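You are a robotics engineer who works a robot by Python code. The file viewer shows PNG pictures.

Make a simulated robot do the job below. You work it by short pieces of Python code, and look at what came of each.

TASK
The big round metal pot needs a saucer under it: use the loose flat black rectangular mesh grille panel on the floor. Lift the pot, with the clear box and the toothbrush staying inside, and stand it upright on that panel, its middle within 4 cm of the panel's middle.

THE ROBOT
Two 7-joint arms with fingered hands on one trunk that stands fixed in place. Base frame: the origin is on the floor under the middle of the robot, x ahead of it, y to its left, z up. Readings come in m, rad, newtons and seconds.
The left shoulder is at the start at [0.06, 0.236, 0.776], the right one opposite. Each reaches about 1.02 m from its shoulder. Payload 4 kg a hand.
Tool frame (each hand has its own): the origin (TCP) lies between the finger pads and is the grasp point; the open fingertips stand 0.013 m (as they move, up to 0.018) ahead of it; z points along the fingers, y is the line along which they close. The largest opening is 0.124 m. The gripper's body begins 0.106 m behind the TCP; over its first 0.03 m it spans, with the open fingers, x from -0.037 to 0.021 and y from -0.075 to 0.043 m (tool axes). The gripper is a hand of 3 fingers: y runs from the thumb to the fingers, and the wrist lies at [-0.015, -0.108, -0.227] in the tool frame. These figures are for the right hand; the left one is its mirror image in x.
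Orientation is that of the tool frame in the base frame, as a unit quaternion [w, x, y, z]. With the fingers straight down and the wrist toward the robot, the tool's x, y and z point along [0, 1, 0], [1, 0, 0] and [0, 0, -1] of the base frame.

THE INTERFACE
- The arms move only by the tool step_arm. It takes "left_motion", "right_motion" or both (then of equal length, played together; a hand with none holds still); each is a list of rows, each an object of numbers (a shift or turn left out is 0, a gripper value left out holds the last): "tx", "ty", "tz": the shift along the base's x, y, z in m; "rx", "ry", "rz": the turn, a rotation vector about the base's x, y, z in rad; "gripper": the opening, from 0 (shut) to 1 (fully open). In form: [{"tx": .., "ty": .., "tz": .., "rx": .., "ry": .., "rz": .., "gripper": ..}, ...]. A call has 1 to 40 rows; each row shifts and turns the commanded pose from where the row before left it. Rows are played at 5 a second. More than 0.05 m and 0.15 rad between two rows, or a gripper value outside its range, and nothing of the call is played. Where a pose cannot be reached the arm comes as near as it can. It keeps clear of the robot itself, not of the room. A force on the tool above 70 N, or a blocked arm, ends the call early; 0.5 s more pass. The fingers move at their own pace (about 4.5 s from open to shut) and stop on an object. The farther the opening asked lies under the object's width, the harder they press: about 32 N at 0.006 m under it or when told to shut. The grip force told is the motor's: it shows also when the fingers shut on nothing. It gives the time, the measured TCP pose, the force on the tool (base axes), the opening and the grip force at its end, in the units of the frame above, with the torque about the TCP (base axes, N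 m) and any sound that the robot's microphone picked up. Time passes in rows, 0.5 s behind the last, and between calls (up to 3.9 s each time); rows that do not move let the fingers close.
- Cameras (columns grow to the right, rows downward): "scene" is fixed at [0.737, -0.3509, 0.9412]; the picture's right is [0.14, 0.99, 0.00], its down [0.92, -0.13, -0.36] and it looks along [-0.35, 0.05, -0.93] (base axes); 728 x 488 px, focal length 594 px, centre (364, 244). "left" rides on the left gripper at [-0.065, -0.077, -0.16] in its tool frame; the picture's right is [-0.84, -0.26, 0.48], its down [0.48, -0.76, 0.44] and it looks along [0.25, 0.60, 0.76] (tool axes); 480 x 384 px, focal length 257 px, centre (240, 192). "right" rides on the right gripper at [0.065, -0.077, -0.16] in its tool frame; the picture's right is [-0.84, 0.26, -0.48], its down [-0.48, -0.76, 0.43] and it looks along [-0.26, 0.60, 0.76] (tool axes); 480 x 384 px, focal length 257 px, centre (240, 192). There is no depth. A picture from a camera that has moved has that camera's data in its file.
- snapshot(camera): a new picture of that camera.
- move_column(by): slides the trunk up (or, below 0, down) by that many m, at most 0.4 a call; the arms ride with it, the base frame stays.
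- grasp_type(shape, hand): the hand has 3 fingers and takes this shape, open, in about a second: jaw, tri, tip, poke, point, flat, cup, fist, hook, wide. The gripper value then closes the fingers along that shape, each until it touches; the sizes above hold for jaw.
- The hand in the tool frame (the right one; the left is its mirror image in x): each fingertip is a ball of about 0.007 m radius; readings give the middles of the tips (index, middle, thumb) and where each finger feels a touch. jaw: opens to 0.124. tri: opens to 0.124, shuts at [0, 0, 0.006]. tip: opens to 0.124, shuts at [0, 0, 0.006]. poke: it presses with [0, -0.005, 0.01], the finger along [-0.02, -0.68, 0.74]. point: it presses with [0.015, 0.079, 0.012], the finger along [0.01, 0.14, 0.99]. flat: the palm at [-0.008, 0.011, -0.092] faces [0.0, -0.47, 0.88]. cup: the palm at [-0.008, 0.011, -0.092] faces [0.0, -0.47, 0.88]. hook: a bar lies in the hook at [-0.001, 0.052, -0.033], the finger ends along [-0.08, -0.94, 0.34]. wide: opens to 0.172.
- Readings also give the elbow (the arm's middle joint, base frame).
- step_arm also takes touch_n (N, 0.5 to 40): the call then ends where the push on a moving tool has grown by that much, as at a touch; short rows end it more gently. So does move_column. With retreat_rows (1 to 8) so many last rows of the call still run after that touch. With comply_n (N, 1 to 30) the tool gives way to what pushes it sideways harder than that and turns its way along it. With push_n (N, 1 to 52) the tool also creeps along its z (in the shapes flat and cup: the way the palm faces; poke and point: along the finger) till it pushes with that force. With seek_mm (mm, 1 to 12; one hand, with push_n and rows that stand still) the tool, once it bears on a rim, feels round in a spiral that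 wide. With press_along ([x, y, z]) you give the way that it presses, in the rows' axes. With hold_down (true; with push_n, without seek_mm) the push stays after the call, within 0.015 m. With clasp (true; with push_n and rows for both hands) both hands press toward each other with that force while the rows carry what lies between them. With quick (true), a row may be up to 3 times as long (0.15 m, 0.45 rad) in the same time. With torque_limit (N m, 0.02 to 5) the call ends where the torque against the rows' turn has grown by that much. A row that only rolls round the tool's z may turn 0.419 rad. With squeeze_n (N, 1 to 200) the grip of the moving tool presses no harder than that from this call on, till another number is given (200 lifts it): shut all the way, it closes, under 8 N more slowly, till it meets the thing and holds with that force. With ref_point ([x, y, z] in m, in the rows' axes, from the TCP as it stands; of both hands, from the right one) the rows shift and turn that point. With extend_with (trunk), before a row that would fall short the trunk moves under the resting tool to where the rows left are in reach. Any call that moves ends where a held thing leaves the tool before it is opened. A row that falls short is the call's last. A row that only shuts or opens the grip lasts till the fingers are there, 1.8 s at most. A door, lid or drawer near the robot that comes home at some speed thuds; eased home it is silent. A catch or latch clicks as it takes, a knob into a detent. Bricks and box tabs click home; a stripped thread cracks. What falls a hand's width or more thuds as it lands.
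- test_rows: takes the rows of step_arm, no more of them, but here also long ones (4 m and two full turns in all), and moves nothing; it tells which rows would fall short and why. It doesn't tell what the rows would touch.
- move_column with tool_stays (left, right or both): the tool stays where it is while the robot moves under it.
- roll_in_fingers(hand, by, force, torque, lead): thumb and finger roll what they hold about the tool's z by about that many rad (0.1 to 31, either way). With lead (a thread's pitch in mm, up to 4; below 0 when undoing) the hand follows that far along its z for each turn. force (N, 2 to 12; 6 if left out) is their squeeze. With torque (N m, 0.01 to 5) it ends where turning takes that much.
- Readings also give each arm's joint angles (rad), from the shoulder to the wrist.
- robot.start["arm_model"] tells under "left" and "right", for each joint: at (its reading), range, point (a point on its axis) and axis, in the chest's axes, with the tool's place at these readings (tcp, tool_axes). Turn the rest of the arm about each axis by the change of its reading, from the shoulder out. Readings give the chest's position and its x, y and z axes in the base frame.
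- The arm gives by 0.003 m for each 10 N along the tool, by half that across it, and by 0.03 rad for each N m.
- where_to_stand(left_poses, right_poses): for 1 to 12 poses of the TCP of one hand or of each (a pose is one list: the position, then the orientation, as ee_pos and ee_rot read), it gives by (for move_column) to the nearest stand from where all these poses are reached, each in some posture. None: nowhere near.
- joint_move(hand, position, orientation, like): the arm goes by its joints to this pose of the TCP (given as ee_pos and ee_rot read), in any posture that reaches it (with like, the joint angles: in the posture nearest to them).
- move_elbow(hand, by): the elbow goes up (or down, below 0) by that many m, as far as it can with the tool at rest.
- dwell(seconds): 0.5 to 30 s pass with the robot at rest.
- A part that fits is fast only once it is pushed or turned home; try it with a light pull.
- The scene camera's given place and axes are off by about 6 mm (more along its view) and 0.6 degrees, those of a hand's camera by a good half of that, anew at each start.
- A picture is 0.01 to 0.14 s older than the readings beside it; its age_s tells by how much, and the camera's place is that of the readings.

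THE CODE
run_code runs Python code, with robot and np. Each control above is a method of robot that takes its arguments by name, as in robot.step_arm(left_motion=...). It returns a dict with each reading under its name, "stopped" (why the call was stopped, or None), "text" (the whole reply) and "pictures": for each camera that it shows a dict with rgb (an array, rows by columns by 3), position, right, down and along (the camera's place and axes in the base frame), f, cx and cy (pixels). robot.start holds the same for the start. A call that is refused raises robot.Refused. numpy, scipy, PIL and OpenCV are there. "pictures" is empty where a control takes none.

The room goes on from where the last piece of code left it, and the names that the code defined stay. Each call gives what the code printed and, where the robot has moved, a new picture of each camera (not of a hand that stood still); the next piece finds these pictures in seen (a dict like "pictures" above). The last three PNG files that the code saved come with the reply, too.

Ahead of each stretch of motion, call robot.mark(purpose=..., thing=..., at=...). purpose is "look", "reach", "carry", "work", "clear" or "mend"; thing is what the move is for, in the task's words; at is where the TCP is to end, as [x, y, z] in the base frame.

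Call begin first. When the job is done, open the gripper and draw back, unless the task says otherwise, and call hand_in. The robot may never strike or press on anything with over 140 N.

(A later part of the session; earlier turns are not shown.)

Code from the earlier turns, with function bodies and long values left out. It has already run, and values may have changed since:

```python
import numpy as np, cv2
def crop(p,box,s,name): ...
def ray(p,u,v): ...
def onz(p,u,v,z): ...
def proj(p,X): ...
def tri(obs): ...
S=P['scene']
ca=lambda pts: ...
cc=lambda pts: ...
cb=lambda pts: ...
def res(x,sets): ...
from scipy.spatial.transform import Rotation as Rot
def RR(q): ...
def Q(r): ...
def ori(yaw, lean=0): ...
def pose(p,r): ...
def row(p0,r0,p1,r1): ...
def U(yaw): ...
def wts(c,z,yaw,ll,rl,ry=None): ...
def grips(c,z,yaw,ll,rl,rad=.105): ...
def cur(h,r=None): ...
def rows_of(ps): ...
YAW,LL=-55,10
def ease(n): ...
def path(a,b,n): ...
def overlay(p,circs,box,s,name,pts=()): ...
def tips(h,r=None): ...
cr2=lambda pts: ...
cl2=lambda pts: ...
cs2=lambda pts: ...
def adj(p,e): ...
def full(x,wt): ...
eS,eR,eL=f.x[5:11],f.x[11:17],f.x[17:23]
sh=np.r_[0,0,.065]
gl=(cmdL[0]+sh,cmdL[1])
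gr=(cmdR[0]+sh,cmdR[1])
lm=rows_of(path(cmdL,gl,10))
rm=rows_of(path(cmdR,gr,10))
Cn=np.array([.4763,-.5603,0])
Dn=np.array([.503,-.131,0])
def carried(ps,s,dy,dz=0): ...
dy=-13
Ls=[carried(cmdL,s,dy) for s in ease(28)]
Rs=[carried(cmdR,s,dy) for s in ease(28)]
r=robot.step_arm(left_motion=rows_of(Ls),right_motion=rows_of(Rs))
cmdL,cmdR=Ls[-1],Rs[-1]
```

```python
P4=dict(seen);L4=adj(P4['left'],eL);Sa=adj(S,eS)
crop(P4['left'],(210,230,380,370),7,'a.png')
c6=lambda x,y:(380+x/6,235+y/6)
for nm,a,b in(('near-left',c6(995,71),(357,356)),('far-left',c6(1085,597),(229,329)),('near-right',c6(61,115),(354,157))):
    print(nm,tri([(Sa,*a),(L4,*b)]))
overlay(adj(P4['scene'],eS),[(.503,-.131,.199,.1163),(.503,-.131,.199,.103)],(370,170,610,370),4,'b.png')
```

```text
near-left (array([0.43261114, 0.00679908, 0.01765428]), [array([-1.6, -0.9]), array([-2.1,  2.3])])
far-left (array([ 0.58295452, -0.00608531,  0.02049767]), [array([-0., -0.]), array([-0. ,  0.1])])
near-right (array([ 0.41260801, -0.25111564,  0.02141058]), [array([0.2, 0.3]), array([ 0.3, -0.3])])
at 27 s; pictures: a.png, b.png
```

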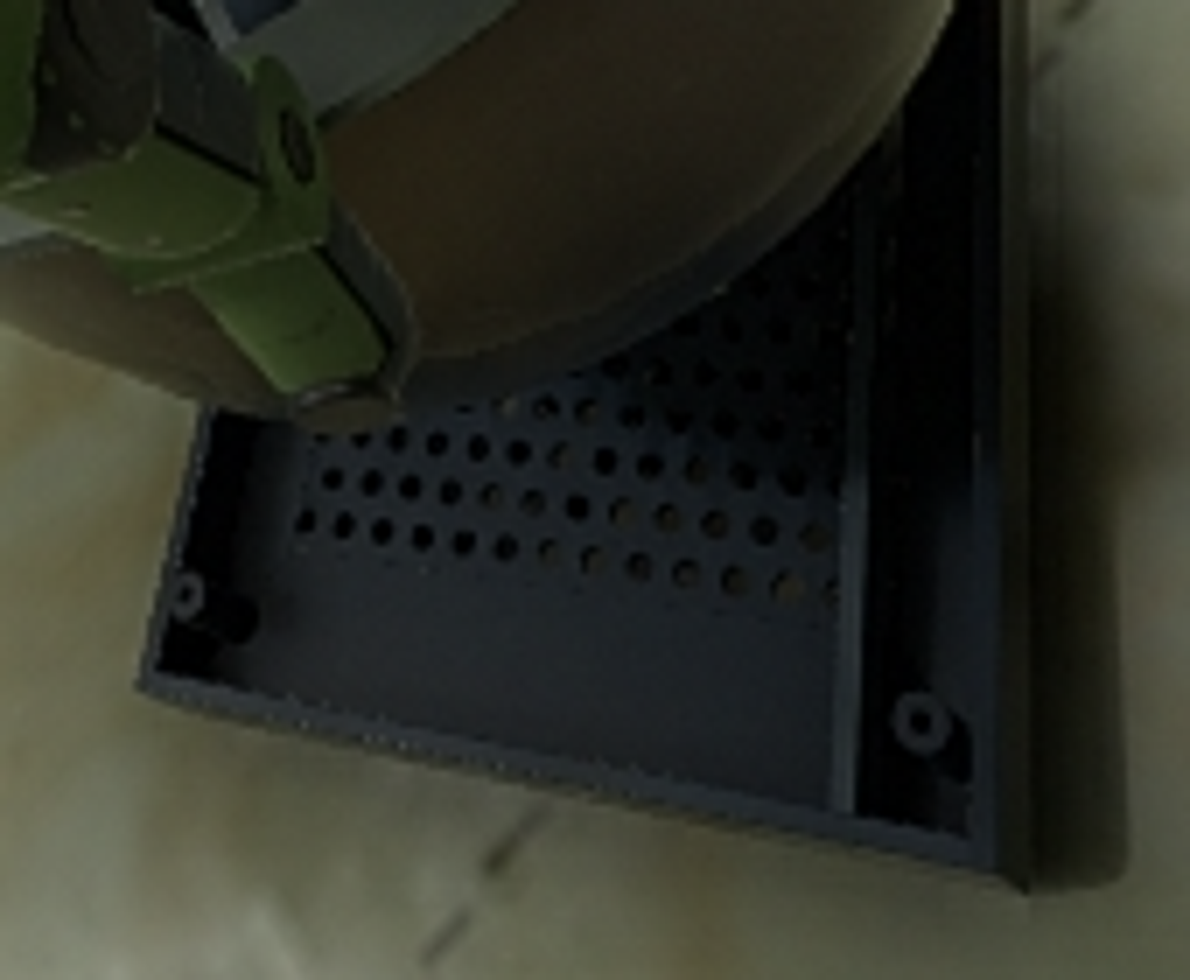

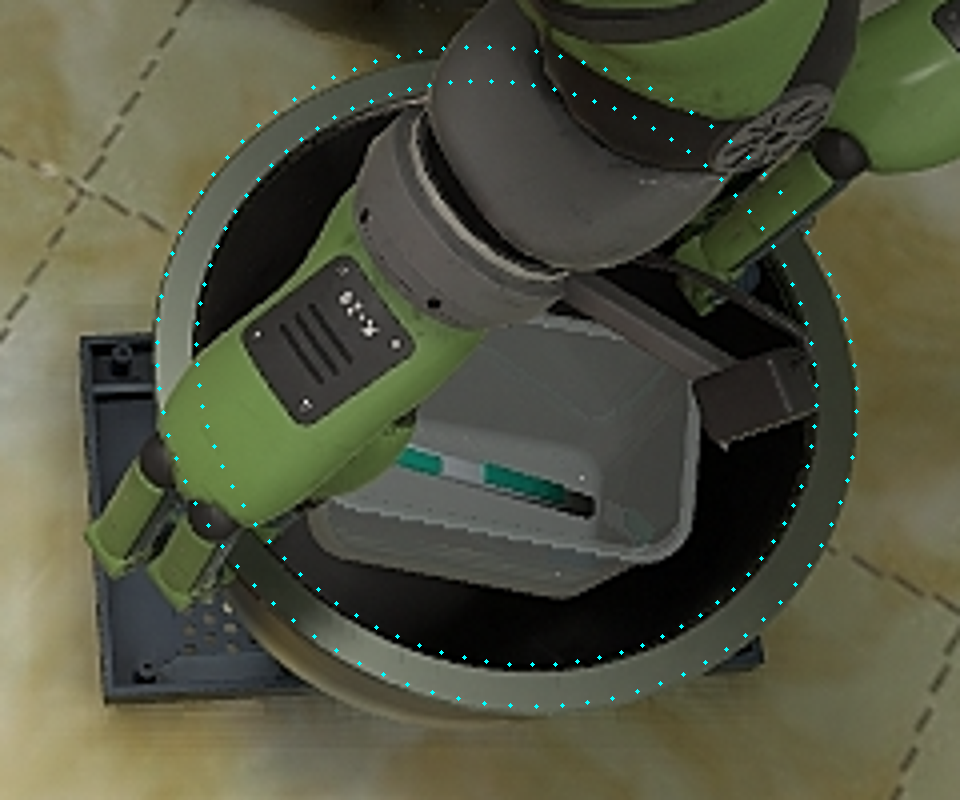

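```python
dz=[-.005]*6+[-.003]*2+[-.002]*12
rows=[{'tz':d} for d in dz]
for k in range(6): rows[k].update(tx=-.0002,ty=.0002)
robot.mark(purpose='carry',thing='big round metal pot',at=[.538,-.221,.14])
r=robot.step_arm(left_motion=rows,right_motion=[dict(x) for x in rows],touch_n=3.5);print(r['text']);last=r
```

```text
clock: 31.1
left_ee_pos: [0.4606, -0.0255, 0.1373]
left_ee_rot: [0.09, 0.977, 0.192, 0.016]
left_wrist_force: [1.5, -1.7, -1.5]
left_ft_torque: [-0.29, -0.1, 0.01]
left_gripper_width: 0.0209
left_grasp_force: 25.4
left_shape: jaw
left_fingertips: [[-0.0068, 0.0184, 0.005], [0.01, 0.0198, 0.004], [0.0016, -0.0117, 0.009]]
left_touch: [[-0.0072, 0.0142, 0.0032], [0.0093, 0.0158, 0.0048], [-0.0004, -0.0021, -0.0098]]
left_joint angles: [0.12, 1.367, 0.129, 1.991, -0.648, -0.565, -0.738]
left_elbow: [0.4527, 0.2903, 0.6707]
right_ee_pos: [0.537, -0.2196, 0.1387]
right_ee_rot: [0.005, 0.982, 0.191, -0.001]
right_wrist_force: [-0.6, 2.1, -3.5]
right_ft_torque: [-0.02, 0.04, 0.05]
right_gripper_width: 0.007
right_grasp_force: 25.0
right_shape: jaw
right_fingertips: [[0.0072, 0.0115, 0.0041], [-0.0095, 0.0094, 0.0023], [0.0003, -0.006, 0.0079]]
right_touch: [[0.0079, 0.0175, -0.0053], [-0.0092, 0.0061, 0.0031], [0.0014, 0.0027, -0.0103]]
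right_joint angles: [-0.007, 1.293, 0.014, 1.873, 1.292, -1.005, -0.129]
right_elbow: [0.4523, -0.2559, 0.712]
left joints allow a turn about the tool's z of: [0.349, -1.92]
right joints allow a turn about the tool's z of: [4.712, -2.094]
trunk travel left (down, up): [-0.009, 0.581]
chest position: [0.0005, -0.0, 0.6451]
chest axes: [[1.0, 0.0, -0.0028], [0.0, 1.0, 0.0001], [0.0028, -0.0001, 1.0]]
stopped in row 16 (left hand): the force on the tool changed by as much as was asked; the commanded pose now lies on the row's line, as far along as the tool got
at 31 s; pictures: scene, right, left
```

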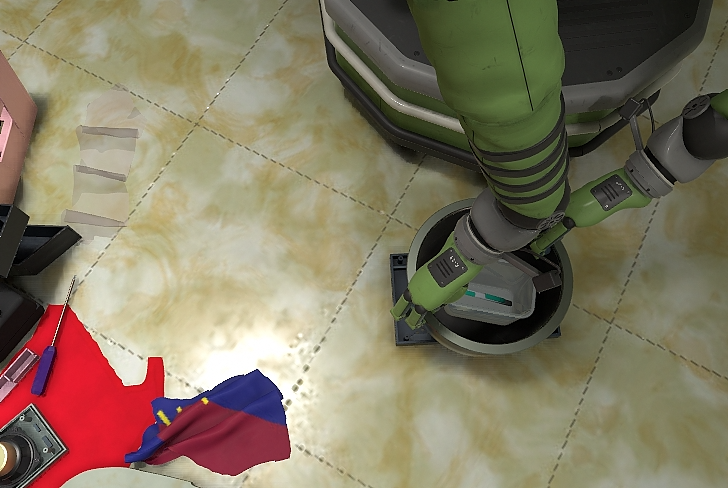

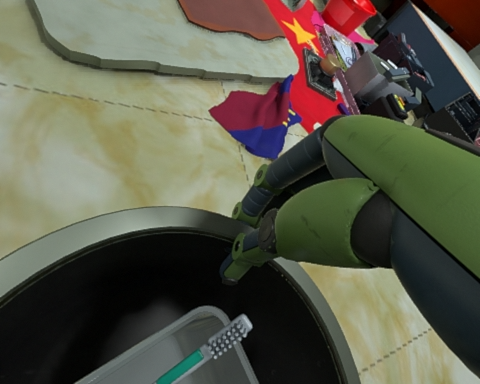

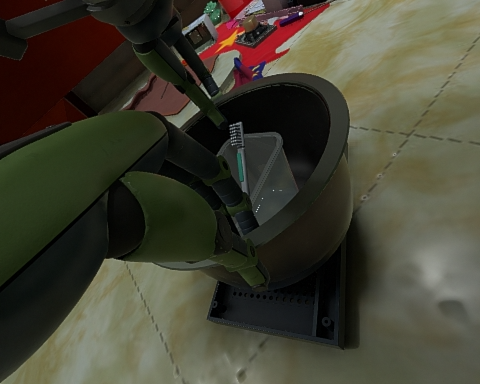

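```python
rows=[{'tz':-.001},{'tz':-.001},{},{},{}]
rows=[x or {'tz':0.} for x in rows]
robot.mark(purpose='carry',thing='big round metal pot',at=[.537,-.22,.136])
r=robot.step_arm(left_motion=rows,right_motion=[dict(x) for x in rows]);print(r['text']);last=r
```

```text
clock: 32.3
left_ee_pos: [0.4611, -0.0255, 0.137]
left_ee_rot: [0.091, 0.977, 0.191, 0.016]
left_wrist_force: [0.0, -3.1, 3.4]
left_mean force: [0.68, -2.59, 3.52]
left_ft_torque: [-0.24, -0.11, -0.01]
left_gripper_width: 0.021
left_grasp_force: 25.3
left_shape: jaw
left_fingertips: [[-0.0068, 0.0184, 0.005], [0.0091, 0.0199, 0.0044], [-0.0005, -0.0118, 0.0091]]
left_touch: [[-0.0063, 0.0146, 0.0037], [0.0093, 0.0158, 0.0045], [-0.0007, -0.0019, -0.01]]
left_joint angles: [0.124, 1.368, 0.131, 1.988, -0.653, -0.564, -0.737]
left_elbow: [0.4545, 0.2901, 0.6669]
right_ee_pos: [0.5371, -0.22, 0.1383]
right_ee_rot: [0.005, 0.982, 0.191, 0.0]
right_wrist_force: [-1.6, 2.4, -0.5]
right_mean force: [-0.99, 3.23, -0.88]
right_ft_torque: [-0.07, 0.02, 0.03]
right_gripper_width: 0.007
right_grasp_force: 25.1
right_shape: jaw
right_fingertips: [[0.0072, 0.0115, 0.0041], [-0.0095, 0.0094, 0.0023], [0.0003, -0.006, 0.0079]]
right_touch: [[0.0082, 0.0161, -0.0047], [-0.0095, 0.0064, 0.0026], [0.0012, 0.0028, -0.0098]]
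right_joint angles: [-0.007, 1.295, 0.014, 1.873, 1.29, -1.005, -0.127]
right_elbow: [0.4523, -0.2559, 0.712]
left joints allow a turn about the tool's z of: [0.349, -1.92]
right joints allow a turn about the tool's z of: [4.712, -2.094]
trunk travel left (down, up): [-0.009, 0.581]
chest position: [0.0003, 0.0001, 0.6452]
chest axes: [[1.0, 0.0, -0.0025], [0.0, 1.0, 0.0], [0.0025, 0.0, 1.0]]
at 32 s; pictures: scene
```

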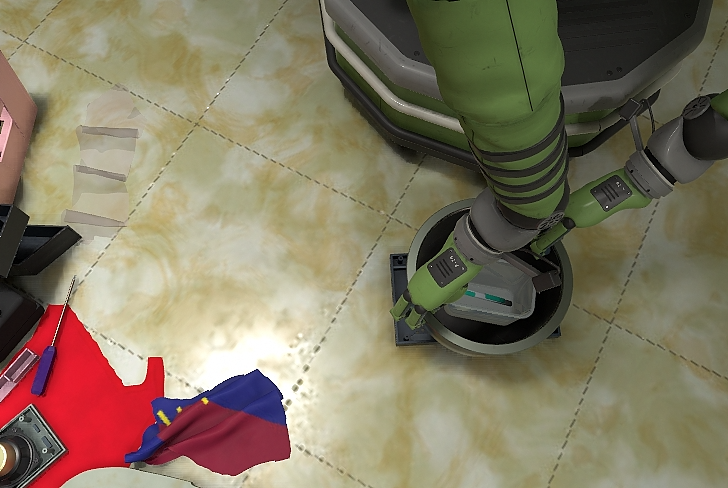

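```python
u2=U(YAW+dy);n=8
lm=[{'gripper':float(.12+(.34-.12)*(i+1)/n)} for i in range(n)]+[{'gripper':.34}]
rm=[{'gripper':float(.02+(.34-.02)*(i+1)/n)} for i in range(n)]+[{'gripper':.34}]
for m in rm[4:8]: m.update(tx=float(u2[0]*.001),ty=float(u2[1]*.001))
robot.mark(purpose='clear',thing='big round metal pot',at=[.539,-.224,.137])
r=robot.step_arm(left_motion=lm,right_motion=rm);print(r['text']);last=r
```

```text
clock: 36.1
left_ee_pos: [0.461, -0.0259, 0.1379]
left_ee_rot: [0.091, 0.977, 0.191, 0.015]
left_wrist_force: [-0.4, 0.1, 0.8]
left_ft_torque: [0.03, -0.01, -0.02]
left_gripper_width: 0.0428
left_grasp_force: 0.1
left_shape: jaw
left_fingertips: [[-0.0074, 0.0281, 0.0044], [0.0082, 0.0282, 0.0045], [-0.0008, -0.0286, 0.0076]]
left_joint angles: [0.124, 1.368, 0.131, 1.988, -0.653, -0.562, -0.737]
left_elbow: [0.4545, 0.2901, 0.6669]
right_ee_pos: [0.5412, -0.2247, 0.1376]
right_ee_rot: [0.005, 0.982, 0.19, 0.0]
right_wrist_force: [0.6, 0.8, 0.2]
right_ft_torque: [0.02, 0.0, 0.0]
right_gripper_width: 0.0424
right_grasp_force: 0.0
right_shape: jaw
right_fingertips: [[0.0079, 0.0279, 0.0053], [-0.0089, 0.0282, 0.0054], [-0.0014, -0.0288, 0.0081]]
right_joint angles: [0.0, 1.292, 0.009, 1.869, 1.286, -0.998, -0.134]
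right_elbow: [0.4541, -0.2586, 0.712]
left joints allow a turn about the tool's z of: [0.349, -2.094]
right joints allow a turn about the tool's z of: [4.712, -2.094]
trunk travel left (down, up): [-0.009, 0.581]
chest position: [0.0004, 0.0001, 0.6452]
chest axes: [[1.0, 0.0, -0.0026], [0.0, 1.0, 0.0001], [0.0026, -0.0001, 1.0]]
at 36 s; pictures: scene, right, left
```

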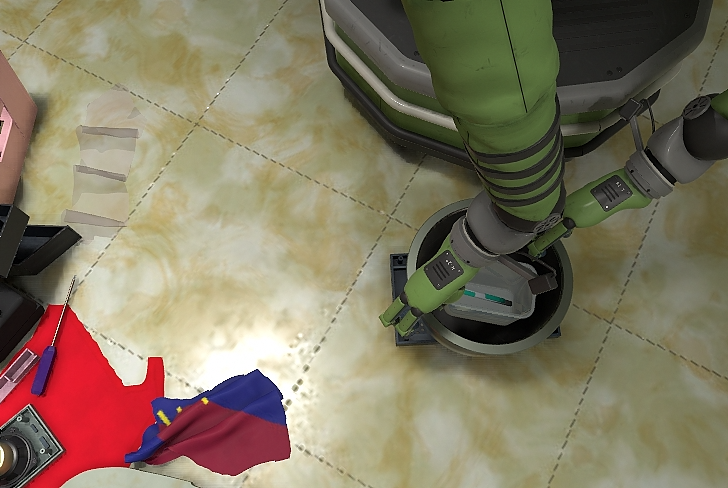

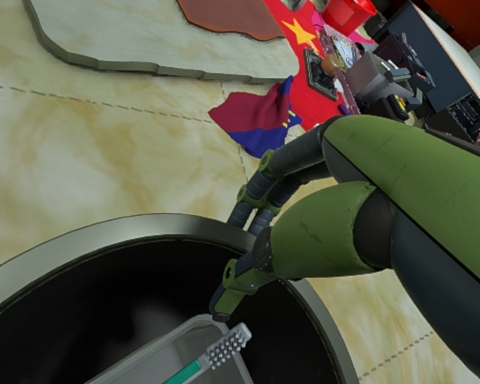

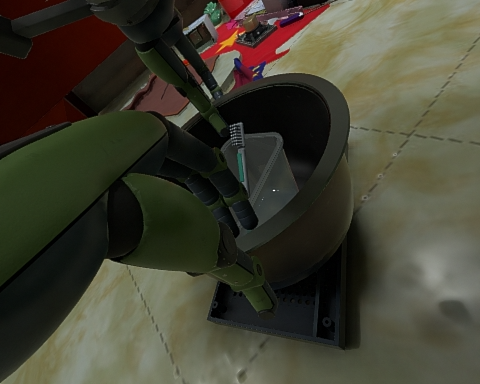

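```python
dzs=[.004,.008,.012,.015,.017,.018,.017,.015,.012,.009,.006,.004,.002,.001,0,0]
side=np.r_[np.zeros(5),np.diff(ease(11))]
g=np.r_[[.34]*5,np.linspace(.4,1,11)]
lm=[dict(tx=float(.04*s),ty=float(.13*s),tz=float(z),gripper=float(k)) for s,z,k in zip(side,dzs,g)]
rm=[dict(tx=float(-.03*s),ty=float(-.20*s),tz=float(z),gripper=float(k)) for s,z,k in zip(side,dzs,g)]
t=robot.test_rows(left_motion=lm,right_motion=rm)['text'];print(t)
if t.startswith('every'):
    robot.mark(purpose='clear',thing='big round metal pot',at=[.511,-.425,.278])
    r=robot.step_arm(left_motion=lm,right_motion=rm);print(r['text']);last=r
```

```text
every row is in reach
left fingertips at the last pose, as now bent (base frame): [[0.503, 0.076, 0.275], [0.519, 0.082, 0.275], [0.489, 0.13, 0.262]]
right fingertips at the last pose, as now bent (base frame): [[0.528, -0.448, 0.271], [0.512, -0.454, 0.271], [0.498, -0.398, 0.268]]
clock: 43.3
left_ee_pos: [0.4991, 0.105, 0.2748]
left_ee_rot: [0.086, 0.978, 0.19, 0.016]
left_wrist_force: [-0.2, 0.2, -0.6]
left_ft_torque: [0.03, -0.04, -0.01]
left_gripper_width: 0.1184
left_grasp_force: 0.0
left_shape: jaw
left_fingertips: [[-0.0082, 0.0684, 0.005], [0.0092, 0.0691, 0.005], [0.0009, -0.0696, 0.0021]]
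left_joint angles: [0.548, 0.969, 0.419, 2.162, -1.019, -0.176, -0.543]
left_elbow: [0.3635, 0.4587, 0.7745]
right_ee_pos: [0.5084, -0.4244, 0.276]
right_ee_rot: [0.003, 0.982, 0.19, -0.001]
right_wrist_force: [0.4, -0.8, -0.2]
right_ft_torque: [0.0, -0.02, 0.02]
right_gripper_width: 0.118
right_grasp_force: 0.1
right_shape: jaw
right_fingertips: [[0.008, 0.0684, 0.0049], [-0.0088, 0.069, 0.0047], [0.0, -0.0689, 0.0022]]
right_joint angles: [0.215, 0.787, -0.134, 2.166, 1.089, -0.805, -0.304]
right_elbow: [0.3637, -0.3893, 0.8603]
left joints allow a turn about the tool's z of: [3.316, -6.283]
right joints allow a turn about the tool's z of: [5.236, -4.887]
trunk travel left (down, up): [-0.009, 0.581]
chest position: [0.0009, 0.0005, 0.6457]
chest axes: [[1.0, 0.0, -0.0023], [0.0, 1.0, 0.0], [0.0023, 0.0, 1.0]]
at 43 s; pictures: scene, right, left
```

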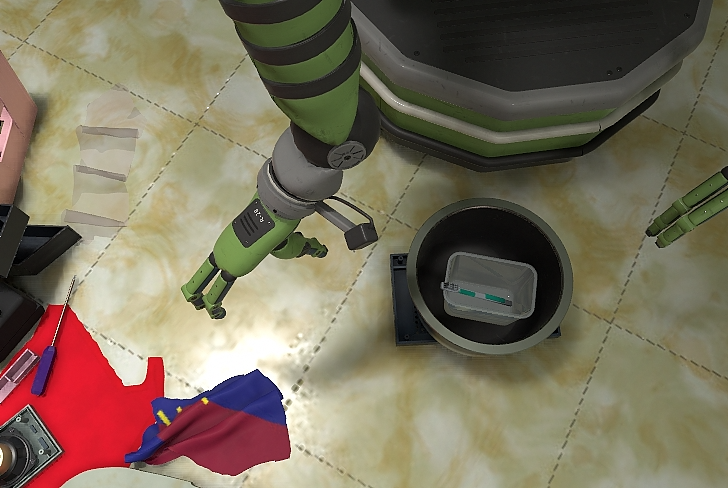

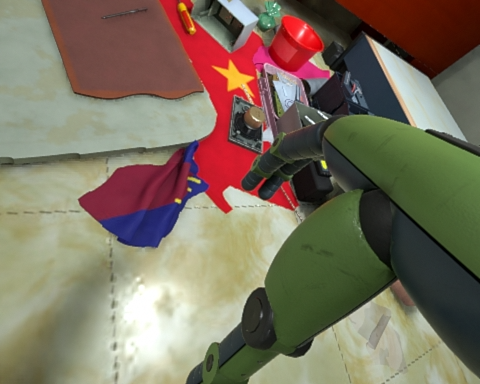

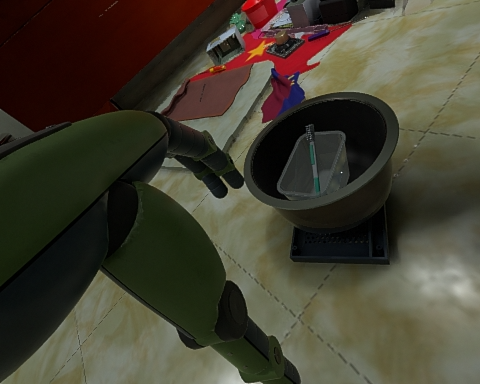

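```python
P5=dict(seen)
cs=[(.503,-.130,.152,.1163),(.503,-.130,.152,.103)]
cor=[[.4119,-.2515,.02],[.4356,.0076,.02],[.5852,-.0068,.02],[.5593,-.2651,.02]]
overlay(adj(P5['scene'],eS),cs,(370,180,600,370),4,'a.png',np.array(cor));overlay(adj(P5['left'],eL),cs,(225,80,420,280),5,'b.png',np.array(cor))
print(np.mean(cor,0))
```

```text
[ 0.498   -0.12895  0.02   ]
at 43 s; pictures: a.png, b.png
```

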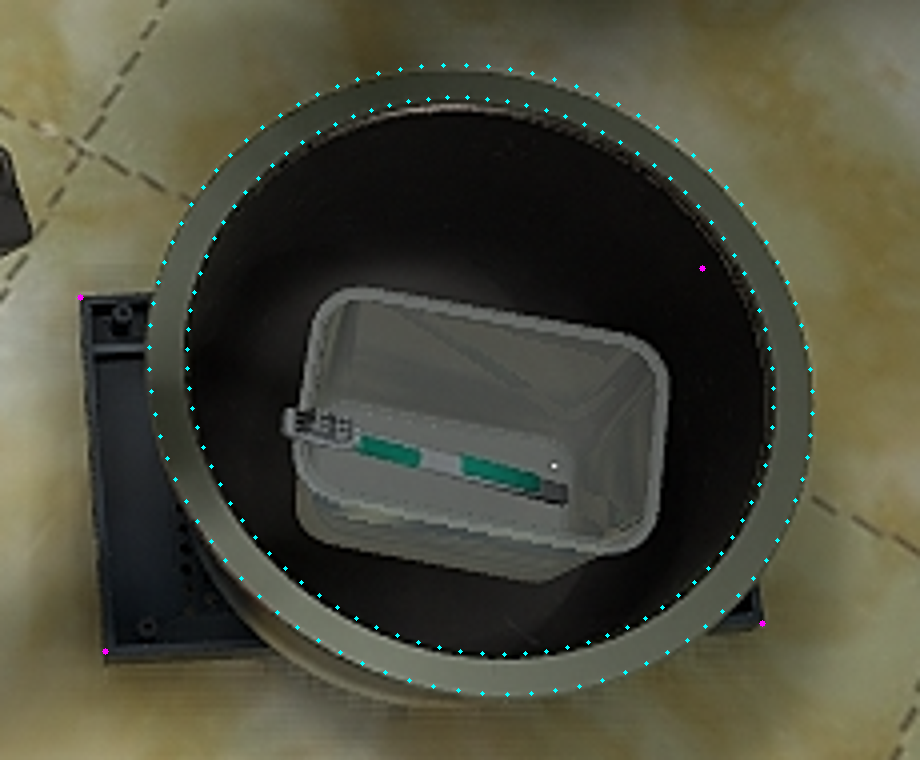

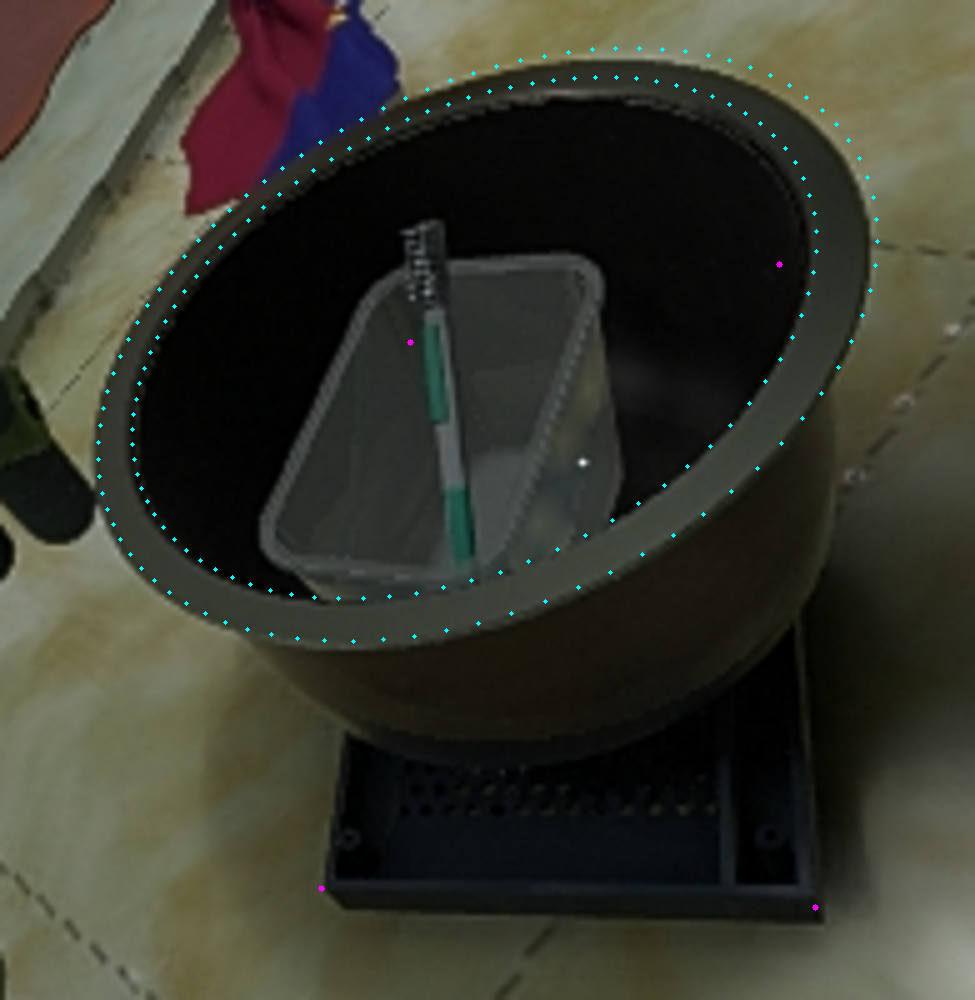

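Request:
hand_in()

```text
Handed in.
```

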